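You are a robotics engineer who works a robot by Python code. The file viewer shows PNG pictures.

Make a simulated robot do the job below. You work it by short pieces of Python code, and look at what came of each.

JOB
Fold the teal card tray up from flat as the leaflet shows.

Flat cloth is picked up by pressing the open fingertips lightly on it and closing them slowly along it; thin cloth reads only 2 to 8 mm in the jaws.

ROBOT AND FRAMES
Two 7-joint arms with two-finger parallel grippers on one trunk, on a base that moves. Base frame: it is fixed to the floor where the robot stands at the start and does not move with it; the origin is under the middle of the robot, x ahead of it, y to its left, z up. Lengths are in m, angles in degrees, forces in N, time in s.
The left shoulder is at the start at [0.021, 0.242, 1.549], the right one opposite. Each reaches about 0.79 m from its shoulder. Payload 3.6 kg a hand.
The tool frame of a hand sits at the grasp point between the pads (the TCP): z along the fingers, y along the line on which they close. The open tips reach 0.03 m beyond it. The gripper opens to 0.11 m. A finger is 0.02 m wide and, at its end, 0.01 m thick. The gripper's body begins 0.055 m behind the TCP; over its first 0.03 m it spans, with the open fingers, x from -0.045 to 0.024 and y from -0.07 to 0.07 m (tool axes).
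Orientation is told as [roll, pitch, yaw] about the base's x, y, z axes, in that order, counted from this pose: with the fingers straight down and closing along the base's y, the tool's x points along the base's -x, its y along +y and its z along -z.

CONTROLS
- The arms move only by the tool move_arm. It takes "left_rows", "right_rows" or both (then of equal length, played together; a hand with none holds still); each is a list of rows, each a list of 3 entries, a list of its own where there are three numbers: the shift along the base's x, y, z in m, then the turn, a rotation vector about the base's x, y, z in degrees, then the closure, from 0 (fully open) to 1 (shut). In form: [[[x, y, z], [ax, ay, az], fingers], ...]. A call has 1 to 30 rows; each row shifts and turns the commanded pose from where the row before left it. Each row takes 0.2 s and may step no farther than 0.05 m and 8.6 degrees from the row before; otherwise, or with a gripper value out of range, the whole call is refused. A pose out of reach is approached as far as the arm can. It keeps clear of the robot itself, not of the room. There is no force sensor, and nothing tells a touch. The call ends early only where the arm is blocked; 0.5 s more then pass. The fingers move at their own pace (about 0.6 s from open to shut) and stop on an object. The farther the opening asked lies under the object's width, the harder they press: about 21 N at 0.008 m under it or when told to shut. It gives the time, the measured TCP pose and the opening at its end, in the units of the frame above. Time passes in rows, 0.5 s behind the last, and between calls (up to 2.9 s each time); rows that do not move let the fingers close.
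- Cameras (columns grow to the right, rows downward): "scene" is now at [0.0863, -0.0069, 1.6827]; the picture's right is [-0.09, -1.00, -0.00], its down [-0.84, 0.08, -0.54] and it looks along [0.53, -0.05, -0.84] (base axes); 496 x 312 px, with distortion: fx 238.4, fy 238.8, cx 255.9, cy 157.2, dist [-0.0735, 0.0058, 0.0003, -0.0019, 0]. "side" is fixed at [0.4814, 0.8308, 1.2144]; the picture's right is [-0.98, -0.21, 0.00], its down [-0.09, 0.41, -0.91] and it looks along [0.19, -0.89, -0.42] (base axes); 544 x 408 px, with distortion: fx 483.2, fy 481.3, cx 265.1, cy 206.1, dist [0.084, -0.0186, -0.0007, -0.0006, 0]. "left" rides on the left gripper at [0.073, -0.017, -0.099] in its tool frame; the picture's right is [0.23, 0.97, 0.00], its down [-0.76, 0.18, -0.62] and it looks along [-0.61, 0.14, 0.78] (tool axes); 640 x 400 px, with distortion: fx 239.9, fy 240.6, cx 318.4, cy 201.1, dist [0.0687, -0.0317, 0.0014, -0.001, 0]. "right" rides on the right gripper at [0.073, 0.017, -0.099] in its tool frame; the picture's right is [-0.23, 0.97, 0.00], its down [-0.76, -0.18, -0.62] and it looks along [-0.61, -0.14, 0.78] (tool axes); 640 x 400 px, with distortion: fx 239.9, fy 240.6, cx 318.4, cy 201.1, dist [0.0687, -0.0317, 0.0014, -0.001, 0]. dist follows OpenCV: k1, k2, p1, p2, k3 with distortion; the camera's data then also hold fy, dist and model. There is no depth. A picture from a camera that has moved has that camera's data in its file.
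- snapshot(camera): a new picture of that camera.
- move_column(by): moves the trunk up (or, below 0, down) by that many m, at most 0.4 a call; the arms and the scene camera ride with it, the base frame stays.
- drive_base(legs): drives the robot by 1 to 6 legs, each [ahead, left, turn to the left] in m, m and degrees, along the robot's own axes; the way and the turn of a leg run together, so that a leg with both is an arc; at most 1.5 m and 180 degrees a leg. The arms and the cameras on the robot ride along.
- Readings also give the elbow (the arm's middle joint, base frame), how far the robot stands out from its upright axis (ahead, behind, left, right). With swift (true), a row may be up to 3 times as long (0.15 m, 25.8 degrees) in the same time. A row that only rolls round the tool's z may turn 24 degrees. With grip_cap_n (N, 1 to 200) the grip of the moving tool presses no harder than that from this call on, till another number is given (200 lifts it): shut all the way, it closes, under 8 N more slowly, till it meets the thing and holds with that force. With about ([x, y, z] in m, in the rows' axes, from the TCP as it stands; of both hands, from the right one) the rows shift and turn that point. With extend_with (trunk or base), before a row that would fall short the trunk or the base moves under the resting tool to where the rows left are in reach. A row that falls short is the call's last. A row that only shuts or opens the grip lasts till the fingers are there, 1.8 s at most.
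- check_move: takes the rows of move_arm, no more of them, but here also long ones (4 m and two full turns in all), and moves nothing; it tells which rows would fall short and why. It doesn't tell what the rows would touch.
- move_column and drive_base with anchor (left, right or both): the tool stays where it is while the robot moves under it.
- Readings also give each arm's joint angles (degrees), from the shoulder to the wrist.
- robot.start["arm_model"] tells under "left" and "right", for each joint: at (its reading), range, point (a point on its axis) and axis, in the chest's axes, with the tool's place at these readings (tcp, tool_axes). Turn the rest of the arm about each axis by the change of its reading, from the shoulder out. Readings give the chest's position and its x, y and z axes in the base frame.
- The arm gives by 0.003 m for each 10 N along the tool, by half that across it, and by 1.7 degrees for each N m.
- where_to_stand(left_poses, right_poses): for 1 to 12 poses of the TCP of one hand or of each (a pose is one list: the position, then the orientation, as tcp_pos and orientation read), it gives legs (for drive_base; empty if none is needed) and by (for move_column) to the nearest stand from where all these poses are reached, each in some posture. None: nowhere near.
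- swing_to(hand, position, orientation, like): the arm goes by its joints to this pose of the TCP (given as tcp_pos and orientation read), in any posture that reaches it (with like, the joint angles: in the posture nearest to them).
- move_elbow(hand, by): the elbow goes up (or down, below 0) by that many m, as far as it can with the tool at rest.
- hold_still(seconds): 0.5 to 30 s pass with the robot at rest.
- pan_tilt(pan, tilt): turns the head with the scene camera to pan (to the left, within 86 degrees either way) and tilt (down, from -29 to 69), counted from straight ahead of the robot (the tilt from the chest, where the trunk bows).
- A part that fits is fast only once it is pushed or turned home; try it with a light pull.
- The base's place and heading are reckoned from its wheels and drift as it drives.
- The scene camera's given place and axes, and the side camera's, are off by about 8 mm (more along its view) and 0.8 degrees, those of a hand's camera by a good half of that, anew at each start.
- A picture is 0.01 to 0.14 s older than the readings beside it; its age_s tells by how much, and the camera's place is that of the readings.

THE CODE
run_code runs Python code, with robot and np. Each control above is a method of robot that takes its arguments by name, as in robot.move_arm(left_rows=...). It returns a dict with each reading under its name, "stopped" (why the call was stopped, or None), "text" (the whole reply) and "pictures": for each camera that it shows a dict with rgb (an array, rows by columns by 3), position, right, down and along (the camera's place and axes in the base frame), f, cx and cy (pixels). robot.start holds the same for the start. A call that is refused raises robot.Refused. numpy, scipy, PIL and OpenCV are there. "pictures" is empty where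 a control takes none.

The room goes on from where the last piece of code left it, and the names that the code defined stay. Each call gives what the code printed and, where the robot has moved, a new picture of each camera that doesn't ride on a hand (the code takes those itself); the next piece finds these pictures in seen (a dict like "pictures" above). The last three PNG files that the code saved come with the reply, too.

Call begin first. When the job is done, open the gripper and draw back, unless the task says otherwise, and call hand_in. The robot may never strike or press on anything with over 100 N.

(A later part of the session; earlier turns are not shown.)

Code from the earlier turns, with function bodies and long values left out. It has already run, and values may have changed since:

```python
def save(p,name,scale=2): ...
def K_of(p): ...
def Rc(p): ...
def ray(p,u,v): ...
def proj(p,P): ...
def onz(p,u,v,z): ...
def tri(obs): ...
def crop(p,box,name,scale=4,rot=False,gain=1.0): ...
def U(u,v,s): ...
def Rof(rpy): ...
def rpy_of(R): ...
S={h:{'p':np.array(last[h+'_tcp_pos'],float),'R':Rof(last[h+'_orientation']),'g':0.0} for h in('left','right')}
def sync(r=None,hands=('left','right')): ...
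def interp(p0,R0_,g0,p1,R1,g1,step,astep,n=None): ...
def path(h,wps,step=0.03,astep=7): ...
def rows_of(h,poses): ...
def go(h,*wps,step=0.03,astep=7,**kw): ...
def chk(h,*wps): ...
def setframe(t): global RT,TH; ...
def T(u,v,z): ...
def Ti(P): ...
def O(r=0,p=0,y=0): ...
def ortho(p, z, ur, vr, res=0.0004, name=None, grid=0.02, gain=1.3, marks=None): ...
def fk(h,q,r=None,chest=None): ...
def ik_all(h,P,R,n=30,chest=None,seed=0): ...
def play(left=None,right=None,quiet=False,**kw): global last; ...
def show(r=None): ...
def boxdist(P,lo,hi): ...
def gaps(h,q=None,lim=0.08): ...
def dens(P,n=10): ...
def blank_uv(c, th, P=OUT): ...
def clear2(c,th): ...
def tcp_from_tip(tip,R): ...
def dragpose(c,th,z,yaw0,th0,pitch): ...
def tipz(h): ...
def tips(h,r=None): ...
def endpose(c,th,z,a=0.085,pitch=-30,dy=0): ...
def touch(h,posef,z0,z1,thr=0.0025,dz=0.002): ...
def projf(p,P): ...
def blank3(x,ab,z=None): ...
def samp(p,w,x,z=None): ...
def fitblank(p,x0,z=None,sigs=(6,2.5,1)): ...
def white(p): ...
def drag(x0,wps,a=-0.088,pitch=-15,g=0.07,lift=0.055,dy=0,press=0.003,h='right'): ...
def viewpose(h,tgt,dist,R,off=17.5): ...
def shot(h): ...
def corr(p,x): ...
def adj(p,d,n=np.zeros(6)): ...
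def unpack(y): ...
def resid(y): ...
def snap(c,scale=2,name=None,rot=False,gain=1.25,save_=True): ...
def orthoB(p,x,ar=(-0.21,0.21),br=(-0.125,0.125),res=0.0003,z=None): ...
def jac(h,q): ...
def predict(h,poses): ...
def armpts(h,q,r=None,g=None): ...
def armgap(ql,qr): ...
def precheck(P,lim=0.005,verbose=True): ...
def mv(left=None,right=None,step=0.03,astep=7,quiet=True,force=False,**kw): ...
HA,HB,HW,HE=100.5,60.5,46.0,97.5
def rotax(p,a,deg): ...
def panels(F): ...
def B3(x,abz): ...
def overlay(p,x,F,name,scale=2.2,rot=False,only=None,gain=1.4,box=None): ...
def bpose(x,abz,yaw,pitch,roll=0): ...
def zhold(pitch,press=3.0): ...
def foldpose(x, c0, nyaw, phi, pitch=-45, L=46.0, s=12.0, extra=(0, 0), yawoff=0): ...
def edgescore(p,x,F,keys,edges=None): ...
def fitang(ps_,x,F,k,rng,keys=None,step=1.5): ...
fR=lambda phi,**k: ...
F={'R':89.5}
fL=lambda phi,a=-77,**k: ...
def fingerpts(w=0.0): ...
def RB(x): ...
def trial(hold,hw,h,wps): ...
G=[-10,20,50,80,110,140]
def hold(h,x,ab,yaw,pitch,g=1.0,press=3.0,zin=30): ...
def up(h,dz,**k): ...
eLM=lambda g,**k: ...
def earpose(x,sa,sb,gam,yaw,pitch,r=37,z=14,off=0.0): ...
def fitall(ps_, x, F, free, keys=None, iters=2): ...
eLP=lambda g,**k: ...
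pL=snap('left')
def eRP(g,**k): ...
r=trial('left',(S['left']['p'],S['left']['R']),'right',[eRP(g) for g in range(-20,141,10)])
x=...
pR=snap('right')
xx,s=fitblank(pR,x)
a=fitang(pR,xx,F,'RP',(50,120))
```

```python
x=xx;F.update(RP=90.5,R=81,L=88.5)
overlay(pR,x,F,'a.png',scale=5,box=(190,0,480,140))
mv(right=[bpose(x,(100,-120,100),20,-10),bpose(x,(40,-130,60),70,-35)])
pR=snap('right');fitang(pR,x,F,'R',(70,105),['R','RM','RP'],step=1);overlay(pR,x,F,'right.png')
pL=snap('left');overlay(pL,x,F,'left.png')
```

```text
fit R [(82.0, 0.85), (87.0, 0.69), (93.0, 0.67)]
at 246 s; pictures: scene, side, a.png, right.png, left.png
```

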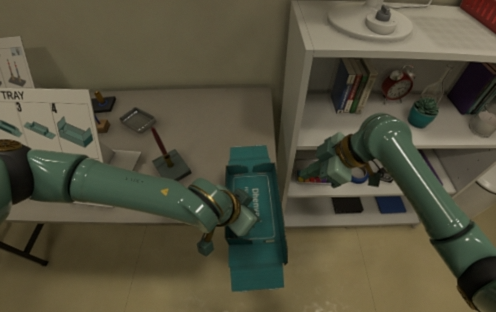

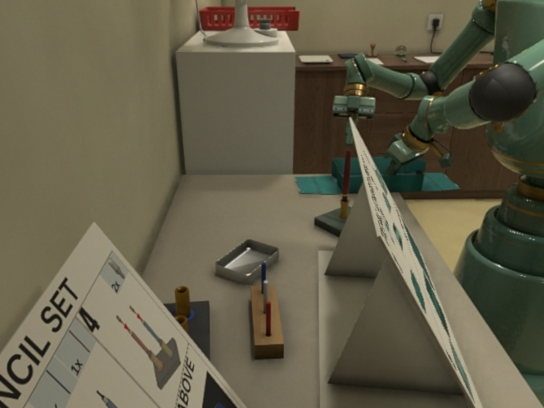

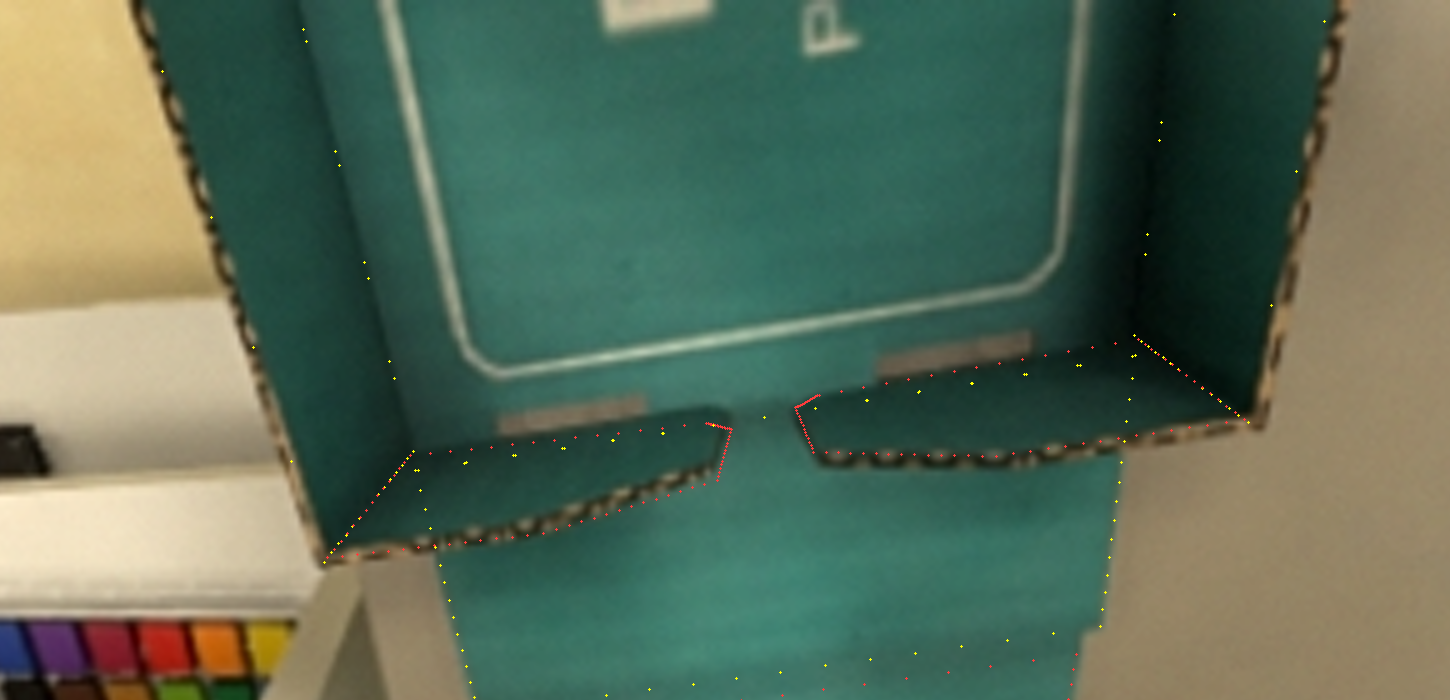

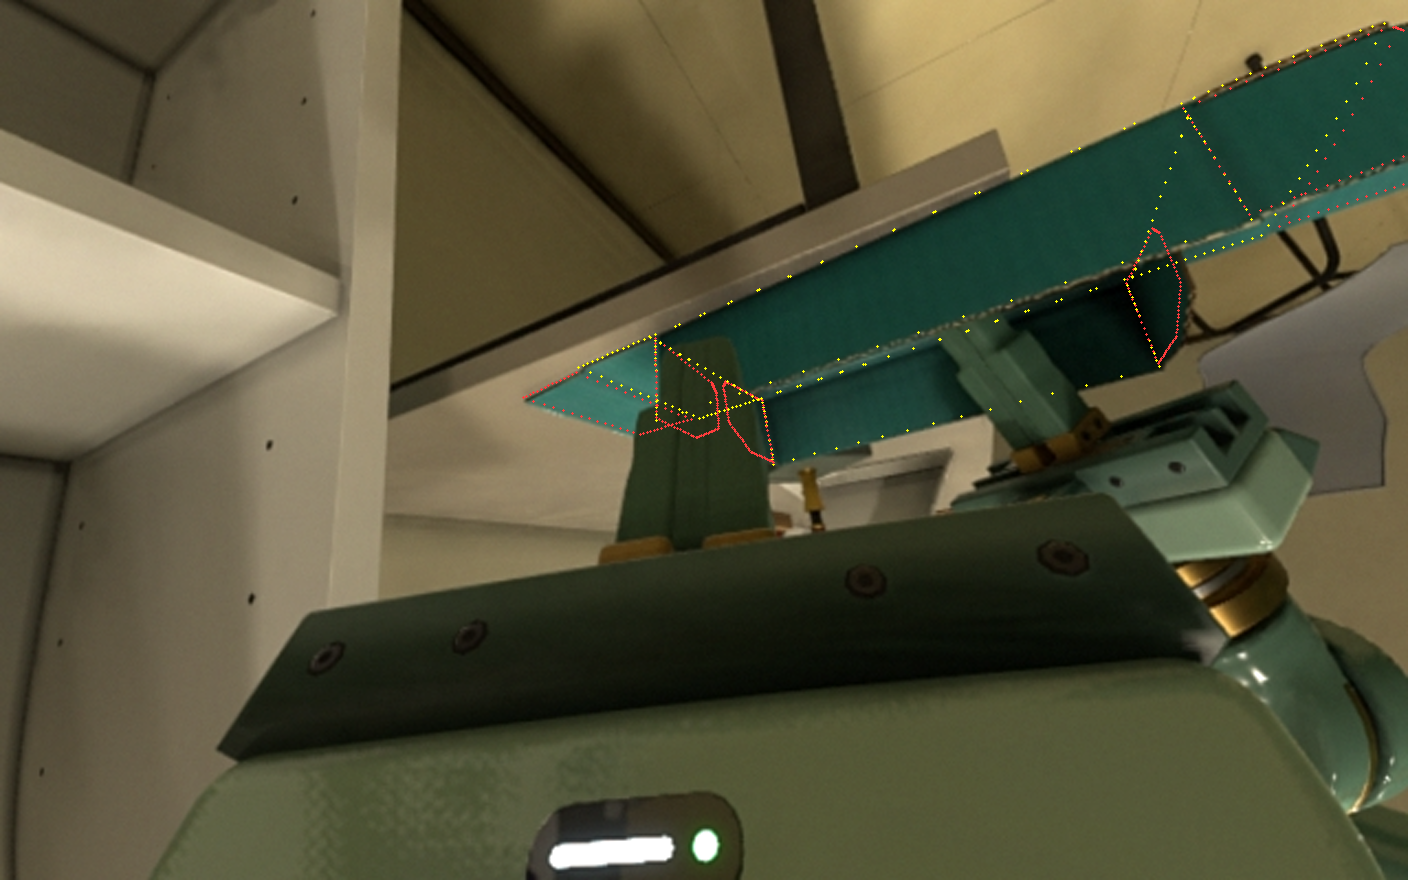

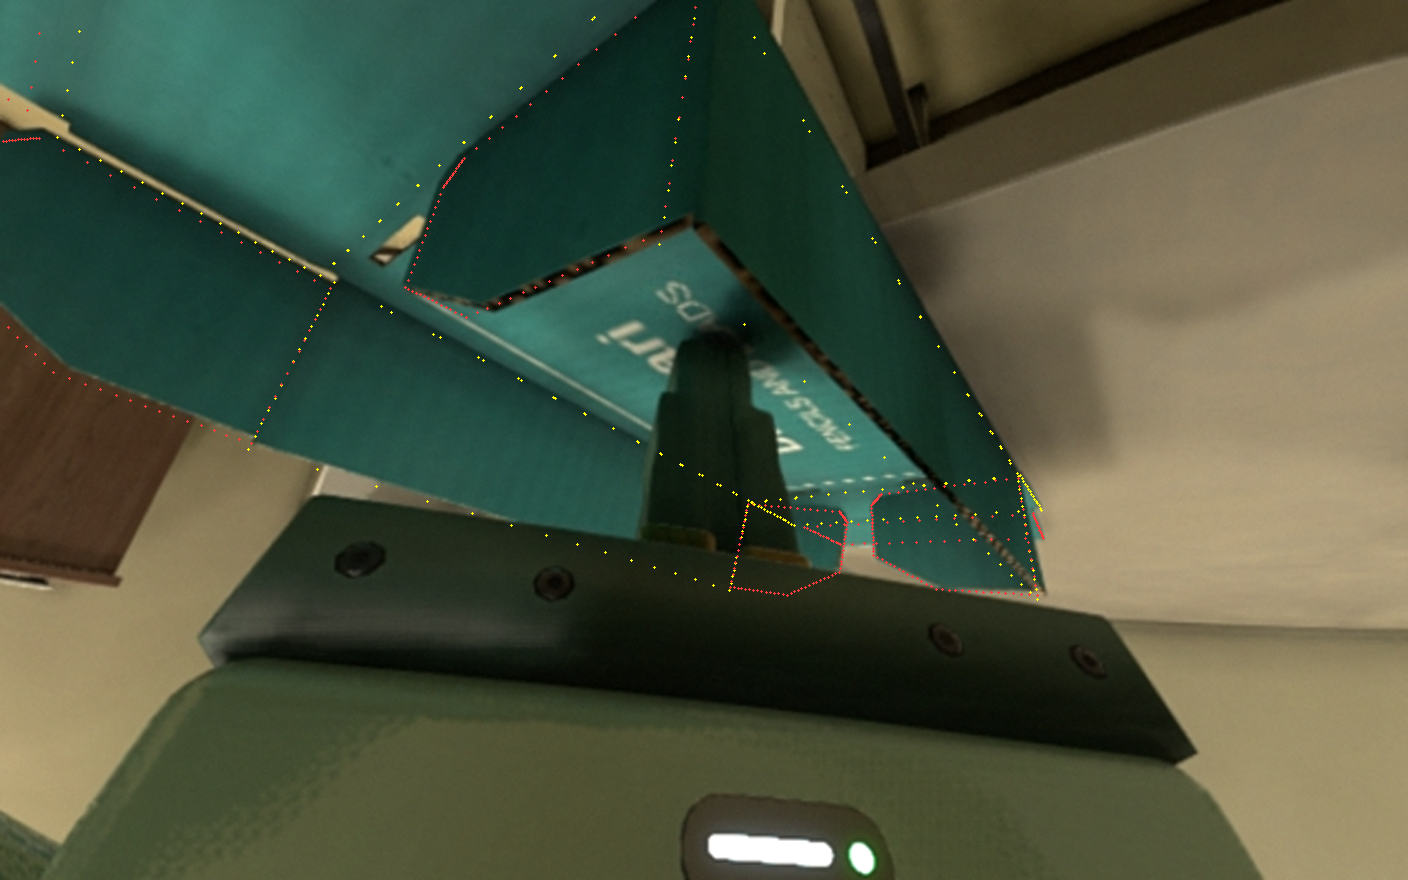

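```python
fR=lambda phi,a=20,**k:foldpose(x,(a,-HB),-90,phi,pitch=-38,**k)
mv(right=[fR(70,extra=(15,10)),fR(72)],step=0.02)
mv(right=[fR(f) for f in (80,86,93)],step=0.005,quiet=False)
pL=snap('left');pR=snap('right');fitang([pL,pR],x,F,'R',(70,105),['R','RM','RP'],step=1)
last=robot.hold_still(seconds=3)
mv(right=[fR(80),fR(70,extra=(15,10)),bpose(x,(40,-90,110),60,-20),bpose(x,(60,-20,110),15,-5)],step=0.02)
pR=snap('right');xx,s=fitblank(pR,x);print(xx,s);fitang(pR,xx,F,'R',(70,105),step=1);fitang(pR,xx,F,'RP',(70,115),step=1);overlay(pR,xx,F,'right.png')
```

```text
t 248.1 stopped: None
  left uvz [ 0.3284 -0.45    0.7725] rpy [  0.1 -29.4 -45.6] w 0.0 err mm [-1.9 -2.   2.7] j [76, 28, -110, 114, 48, -65, 79]
  right uvz [ 0.3874 -0.547   0.7928] rpy [  0.  -37.9  94.2] w 0.0002 err mm [-1.8 -2.  -0.3] j [34, 18, -32, 92, 93, -102, -28]
 fit R [(98.0, 1.39), (70.0, 0.54), (73.0, 0.53)]
[ 0.363359   -0.45882374  3.84248168] 0.9801897499104354
 fit R [(90.0, 1.47), (92.0, 1.45), (82.0, 0.63)]
 fit RP [(99.0, 1.0), (106.0, 0.69), (109.0, 0.68)]
at 254 s; pictures: scene, side, left.png, right.png
```

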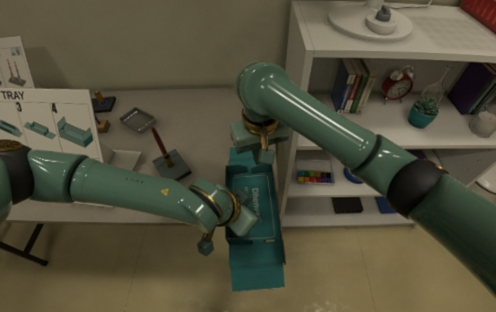

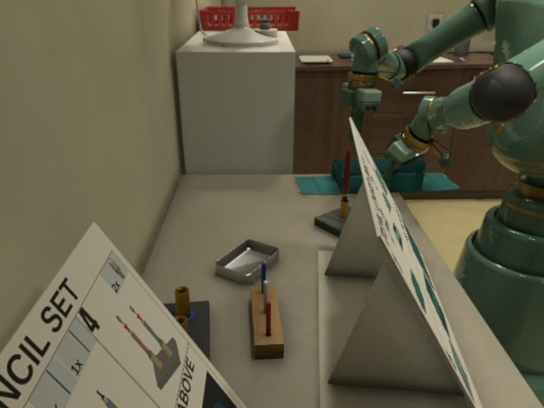

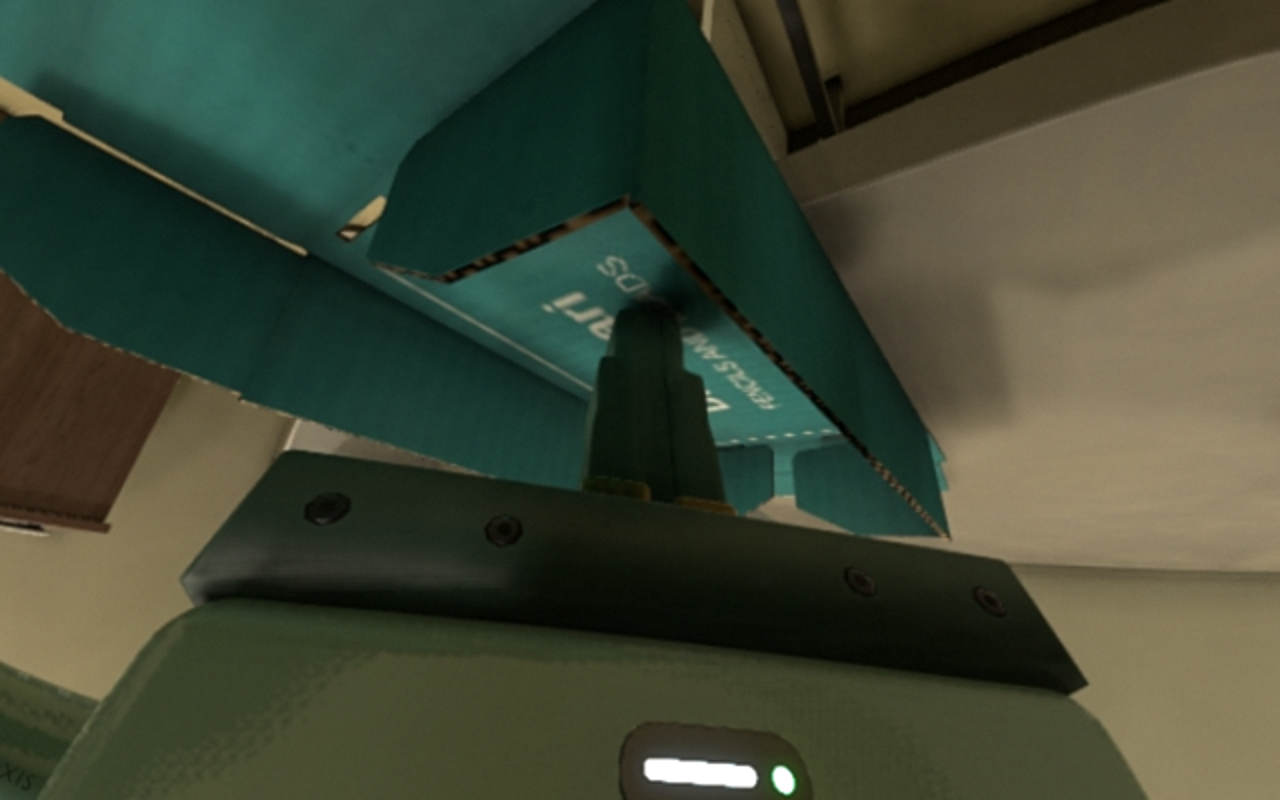

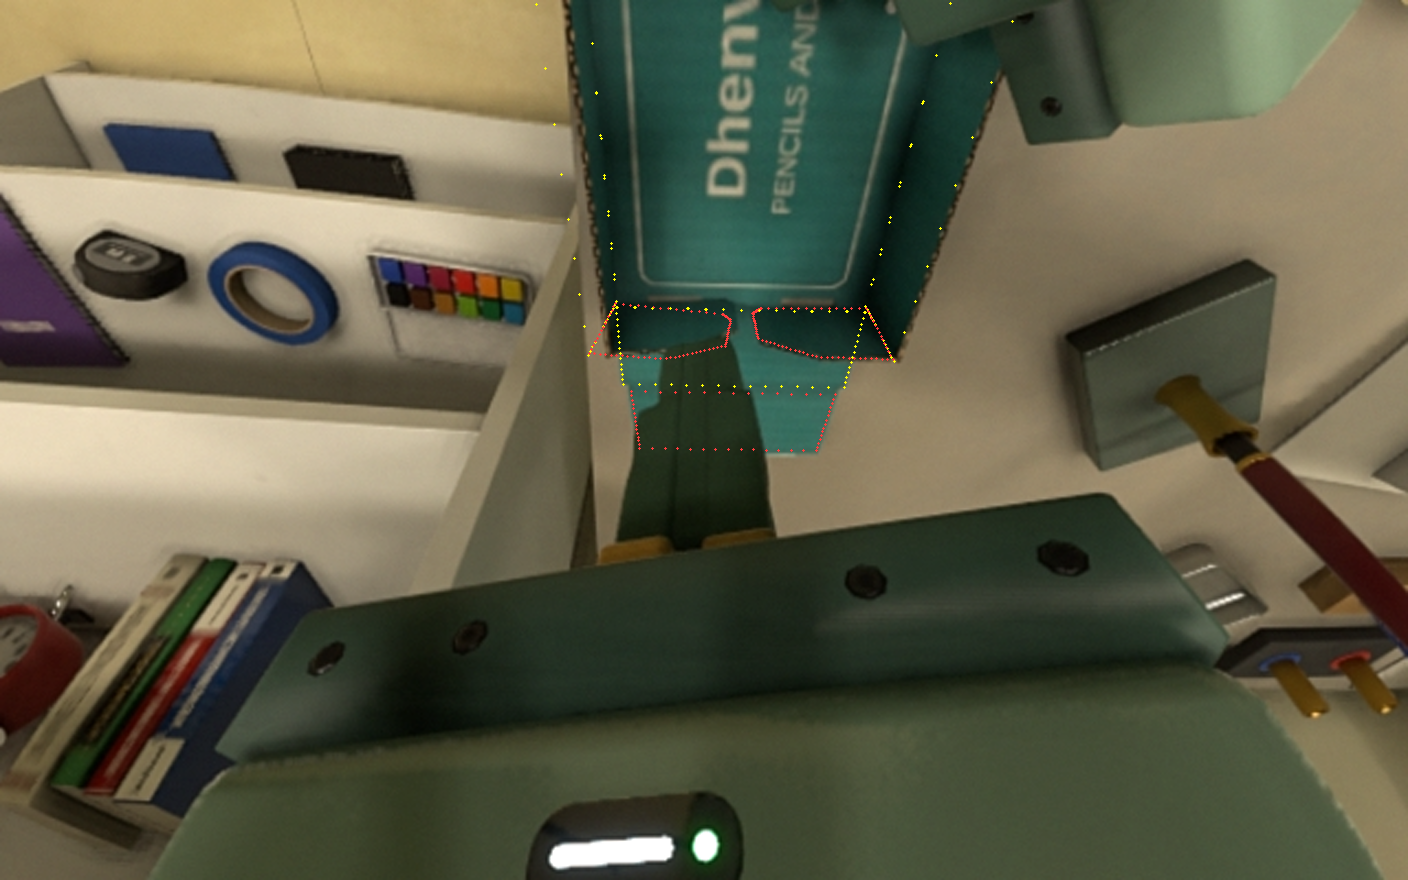

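```python
x=xx;F.update(R=91,RP=97)
mv(right=[bpose(x,(-20,-150,120),45,-15)])
up('left',0.025,step=0.008)
mv(left=[bpose(x,(20,5,35),-70,-25)],step=0.015)
hold('left',x,(58,5),-90,-25)
mv(right=[bpose(x,(-72,-35,80),45,-5)]);pR=snap('right');xx,s=fitall(pR,x,F,['u','v','th']);print(xx,s,x);overlay(pR,xx,F,'a.png')
```

```text
left hold press mm 4.5
[ 0.36082471 -0.45937166  4.13234004] 0.9 [ 0.363359   -0.45882374  3.84248168]
at 263 s; pictures: scene, side, right.png, a.png
```

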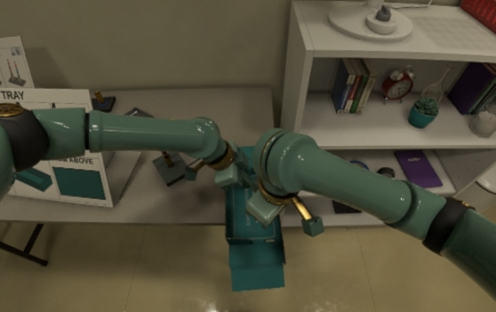

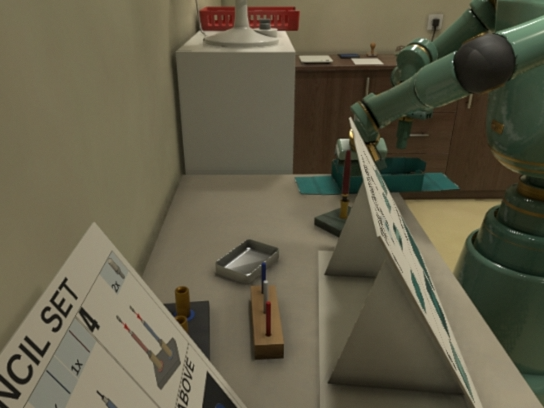

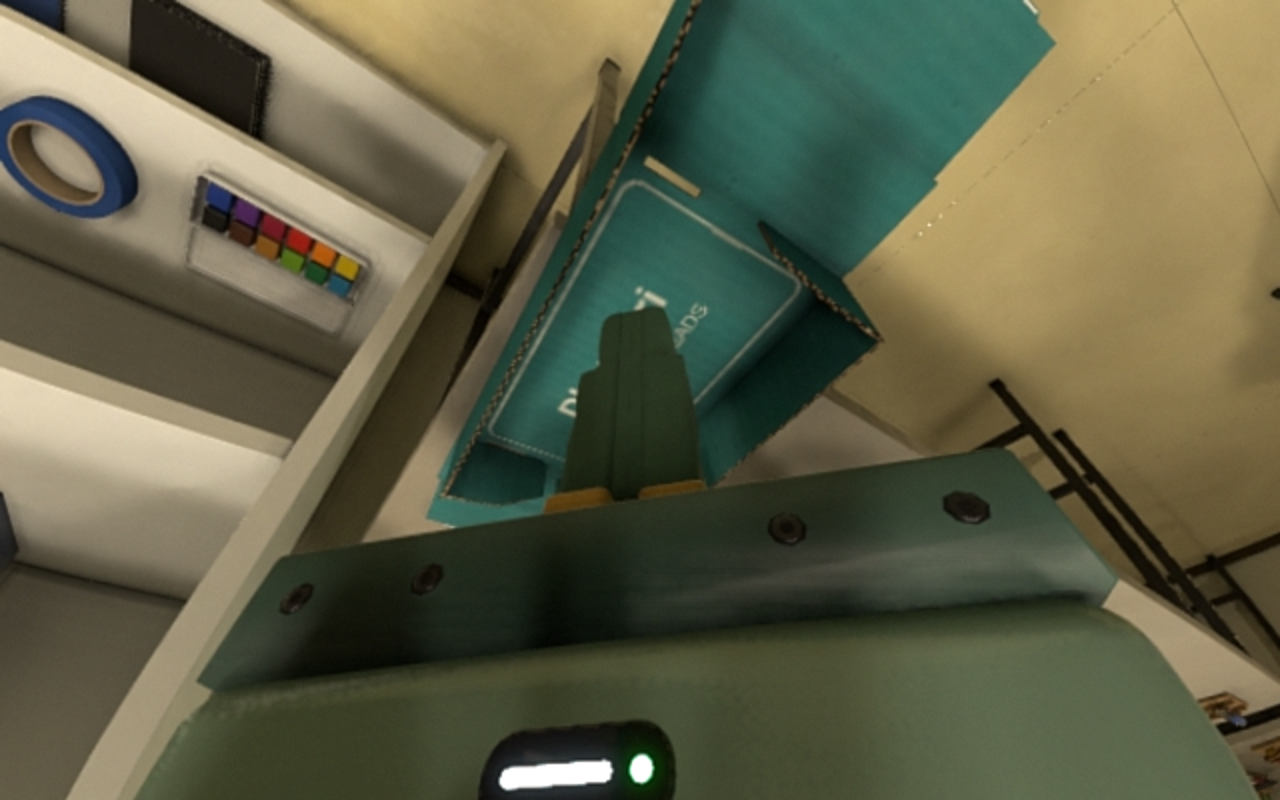

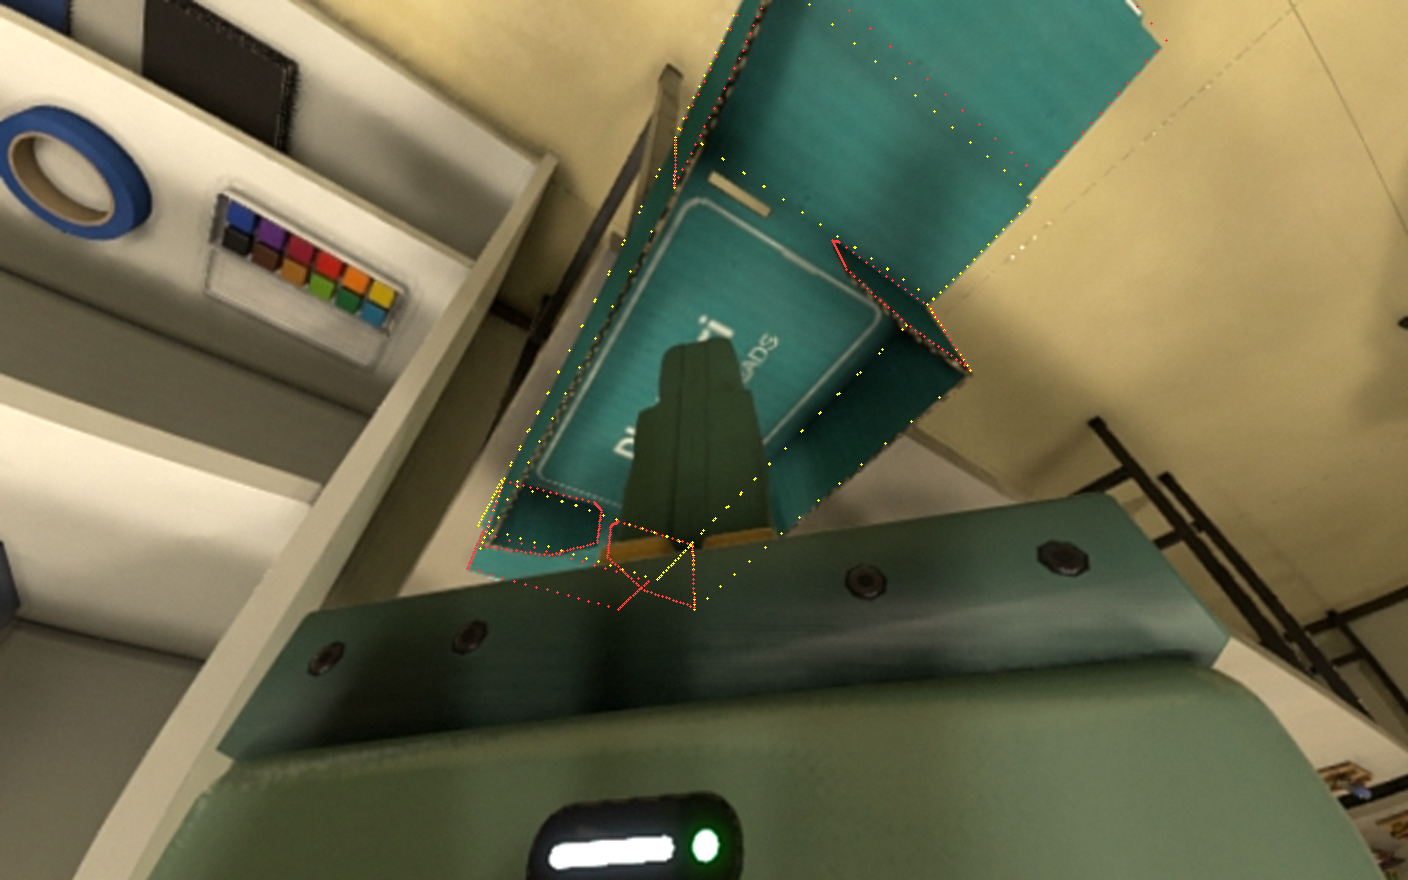

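```python
x=(x+xx)/2
mv(right=[bpose(x,(-72,-35,34),45,-5)],step=0.015)
mv(right=[bpose(x,(-72,-52,34),45,-5)],step=0.005)
mv(right=[bpose(x,(-72,-38,36),45,-5),bpose(x,(-72,-38,75),45,-5)],step=0.015)
pR=snap('right',save_=False);fitang(pR,x,F,'R',(70,105),['R','RM'],step=1)
eRM=lambda g,**k:earpose(x,-1,-1,g,50,-15,**{'z':12,**k})
mv(right=[eRM(-25,z=75),eRM(-25,z=45),eRM(-25)],step=0.02)
mv(right=[eRM(g) for g in range(-10,101,10)],step=0.01,quiet=False)
pR=snap('right');overlay(pR,x,{**F,'RM':100},'a.png')
mv(right=[eRM(g) for g in (110,120,130,136)],step=0.01,quiet=False)
mv(right=[eRM(g) for g in range(130,59,-10)]+[eRM(60,z=60)],step=0.015)
mv(right=[bpose(x,(-75,-20,95),20,-3)])
pR=snap('right');xx,s=fitall(pR,x,{**F,'RM':88},['u','v','th']);print(xx,s);a=fitang(pR,xx,F,'RM',(50,120));fitang(pR,xx,F,'R',(75,105),step=1);overlay(pR,xx,{**F,'RM':a},'right.png')
```

```text
precheck {'arms': (0.033, 'body', 'body')}
  precheck {'arms': (0.036, 'body', 'body')}
  precheck {'arms': (0.035, 'body', 'body')}
 fit R [(83.0, 1.37), (92.0, 0.9), (95.0, 0.84)]
t 271.3 stopped: None
  left uvz [ 0.419  -0.4401  0.7746] rpy [  0.2 -24.9 -86.2] w 0.0 err mm [-1.  -2.8  4.4] j [86, 23, -112, 84, 103, -46, -16]
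  right uvz [ 0.2511 -0.4944  0.782 ] rpy [ -0.2 -14.8  53.8] w 0.0002 err mm [-2.  -0.3 -0.3] j [29, 18, -61, 120, 65, -120, 56]
t 272.6 stopped: None
  left uvz [ 0.419  -0.4401  0.7746] rpy [  0.2 -25.1 -86.3] w 0.0 err mm [-1.  -2.8  4.4] j [86, 23, -112, 84, 103, -46, -16]
  right uvz [ 0.2762 -0.494   0.783 ] rpy [ -0.2 -14.9  53.9] w 0.0002 err mm [-0.  -0.7  0.7] j [32, 17, -60, 116, 66, -118, 54]
[ 0.36049445 -0.46079461  4.11512061] 0.75
 fit RM [(87.5, 1.24), (101.0, 0.8), (105.5, 0.76)]
 fit R [(89.0, 1.45), (100.0, 0.77), (96.0, 0.72)]
at 277 s; pictures: scene, side, a.png, right.png
```

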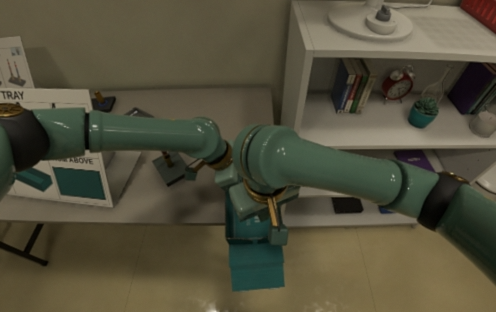

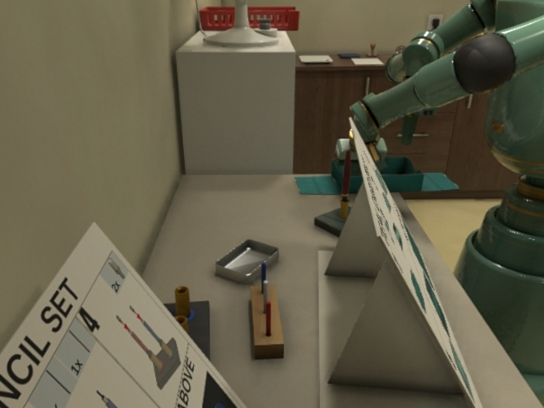

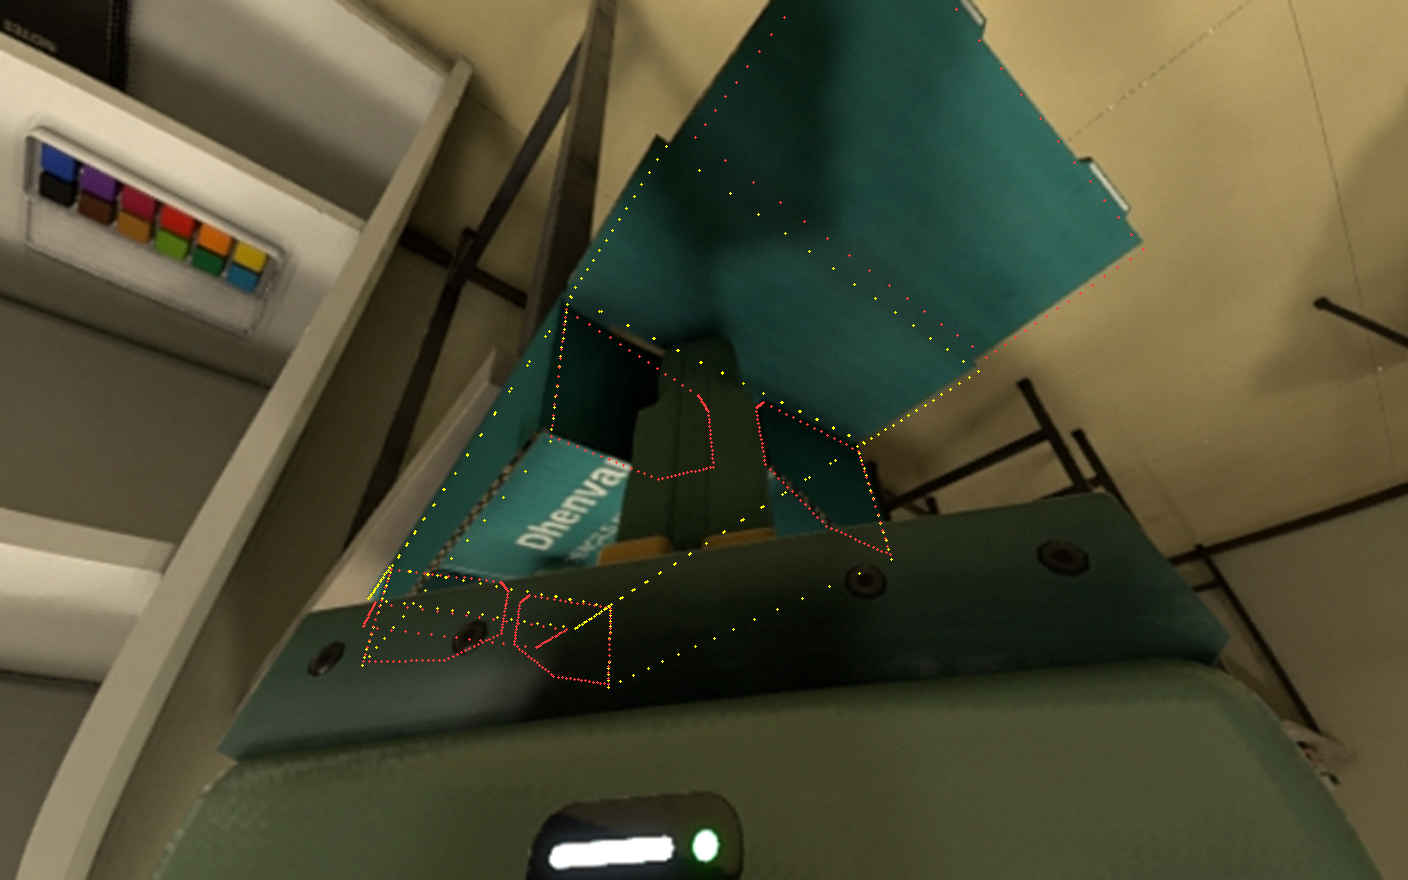

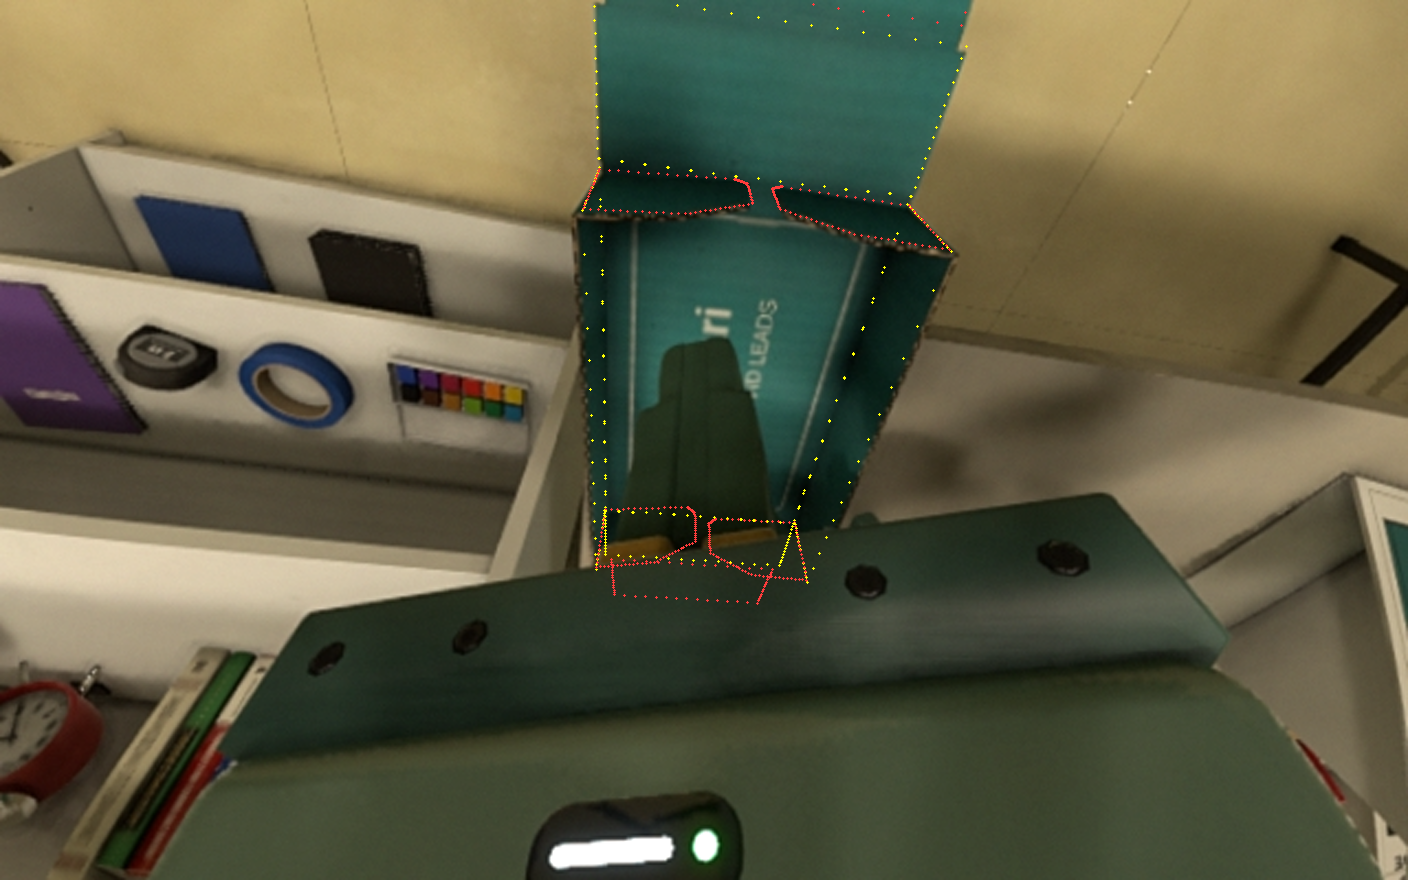

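```python
x=np.array([0.3612,-0.460,4.1]);F.update(R=88.5,RM=87.5)
def fingerdense(w=0.0):
    return np.array([(sx,sy*(w/2+(10 if d<22 else 15)),-d) for d in np.arange(0,86,1.0) for sx in(-9.5,9.5) for sy in(-1,1)])
def sidepose(x,sa,sb,phi,pitch=-55,r=32,inb=17,off=0.0,out=0.0):
    R=O(0,pitch,x[2]-sb*90);Rl=RB(x).T@R;f=np.radians(phi)
    d=np.array([sa*np.cos(f),0,np.sin(f)]);n=np.array([sa*np.sin(f),0,-np.cos(f)]);b=sb*(61-inb)
    P=fingerdense()@Rl.T;P=P[sb*(P[:,1]+b)<61.5];pn=P@n;m=pn.min()
    # keep the fingers' mean place at radius r
    c=np.array([sa*HA,b+sb*out,0])+(r-np.mean(P@d))*d+(0.8-m+off)*n
    return (tcp_from_tip(B3(x,c)[0],R),R)
sM=lambda phi,**k:sidepose(x,-1,-1,phi,**k)
mv(right=[bpose(x,(-120,-130,90),70,-35)])
up('left',0.025,step=0.008);hold('left',x,(12,5),-90,-25)
mv(right=[sM(-15,out=50,off=-40),sM(-15,out=40)],quiet=False)
mv(right=[sM(-15)],step=0.01)
pR=snap('right');overlay(pR,x,F,'a.png')
mv(right=[sM(f) for f in range(-10,61,10)],step=0.01,quiet=False)
pR=snap('right');overlay(pR,x,{**F,'M':60},'right.png')
```

```text
left hold press mm 3.4
t 284.9 stopped: None
  left uvz [ 0.3711 -0.4431  0.7736] rpy [  0.2 -25.1 -86.2] w 0.0 err mm [-0.8 -1.6  3.4] j [87, 25, -116, 96, 91, -42, -1]
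  right uvz [ 0.242  -0.5791  0.7185] rpy [ -0.1 -55.3  94.1] w 0.0002 err mm [-0.8 -1.7 -4.3] j [9, 36, -36, 103, 102, -67, -60]
t 288.0 stopped: None
  left uvz [ 0.3709 -0.4427  0.7736] rpy [  0.1 -25.  -86.3] w 0.0 err mm [-1.  -1.2  3.4] j [87, 25, -116, 96, 91, -42, -2]
  right uvz [ 0.2299 -0.5393  0.7666] rpy [  0.1 -54.8  94.1] w 0.0002 err mm [-1.8 -1.3  0.1] j [10, 36, -39, 114, 93, -68, -45]
at 288 s; pictures: scene, side, a.png, right.png
```

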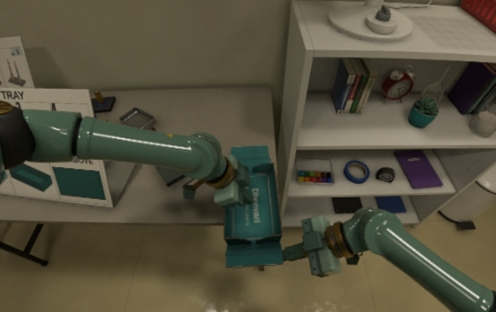

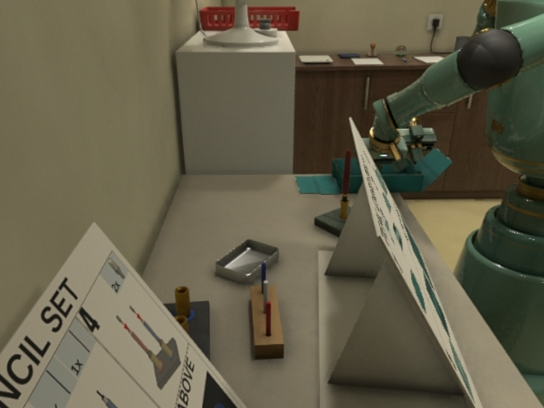

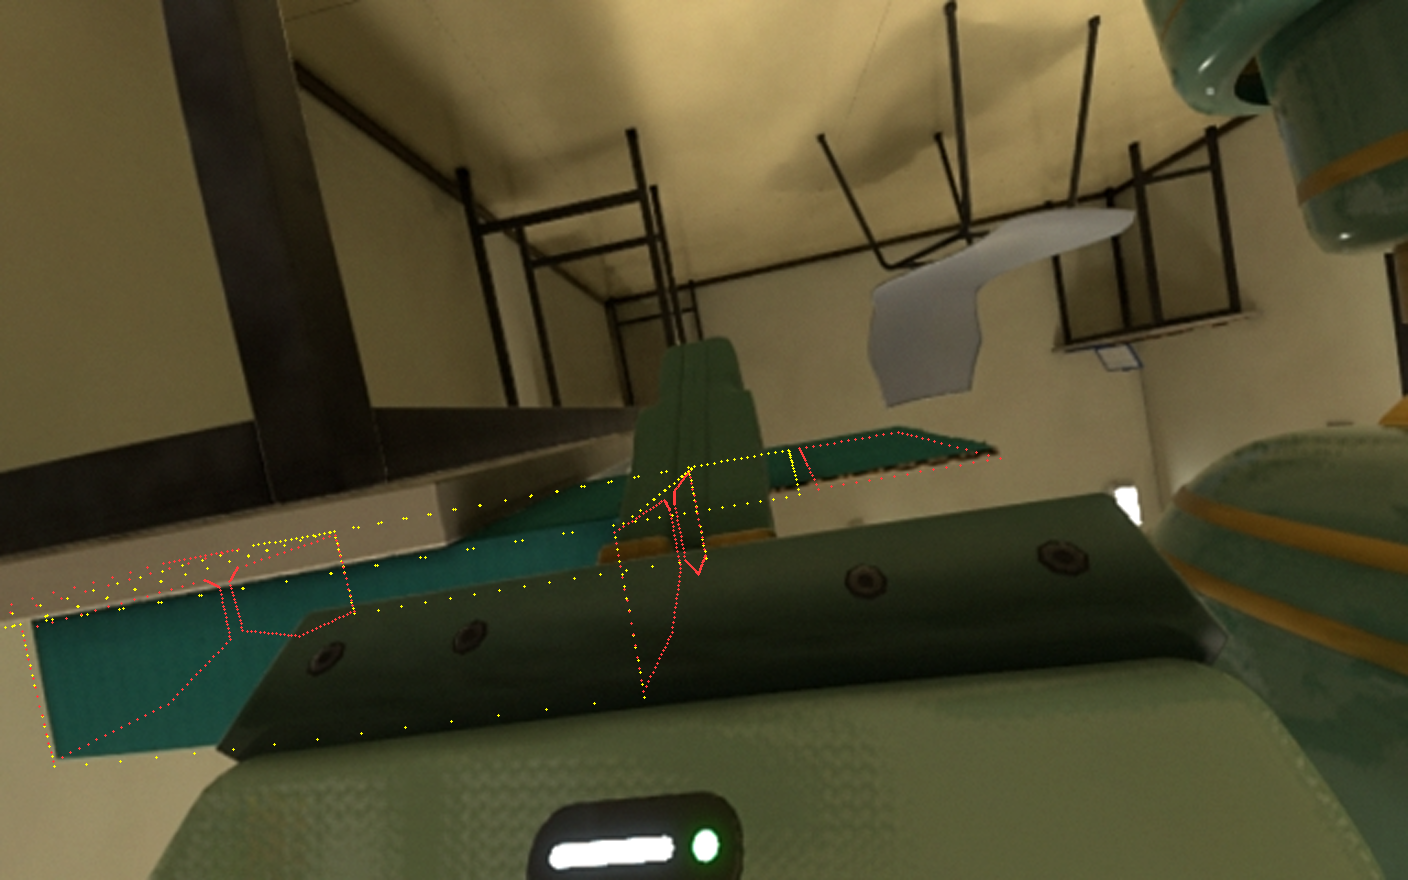

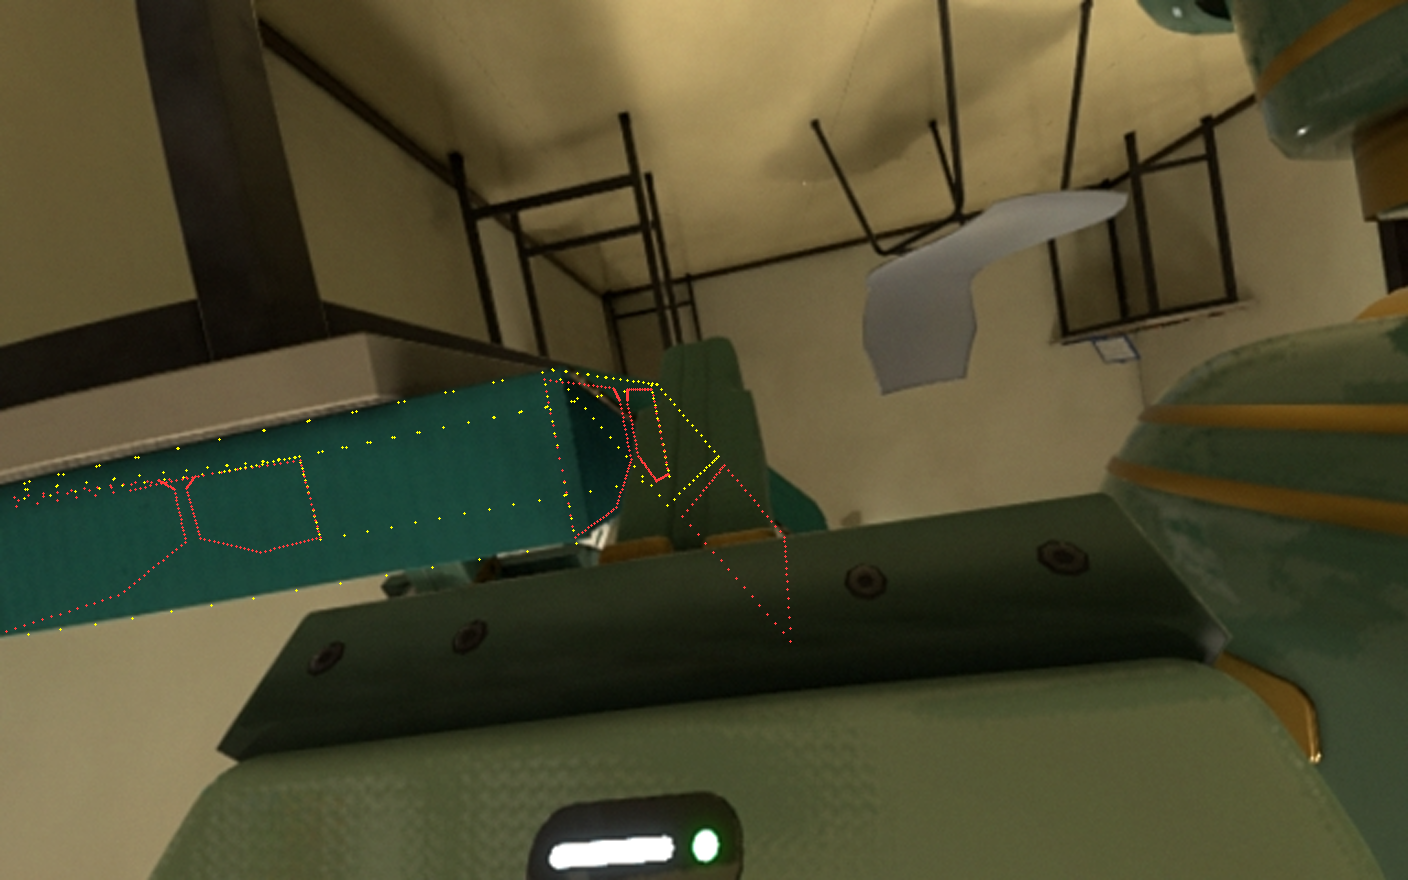

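```python
mv(right=[sM(f) for f in (70,80,88)],step=0.008,quiet=False)
pR=snap('right');overlay(pR,x,{**F,'M':88},'right.png');pL=snap('left');overlay(pL,x,{**F,'M':88},'left.png')
ps=snap('scene',save_=False);crop(ps,(180,120,340,290),'scene.png',6,gain=1.6)
```

```text
t 289.1 stopped: None
  left uvz [ 0.3711 -0.4429  0.7736] rpy [  0.2 -25.  -86.3] w 0.0 err mm [-0.8 -1.4  3.4] j [87, 25, -116, 96, 91, -42, -1]
  right uvz [ 0.2463 -0.5371  0.7802] rpy [ -0.  -54.9  93.9] w 0.0002 err mm [-2.1 -0.3 -0.6] j [14, 36, -39, 113, 95, -70, -43]
at 289 s; pictures: scene, side, right.png, left.png, scene.png
```

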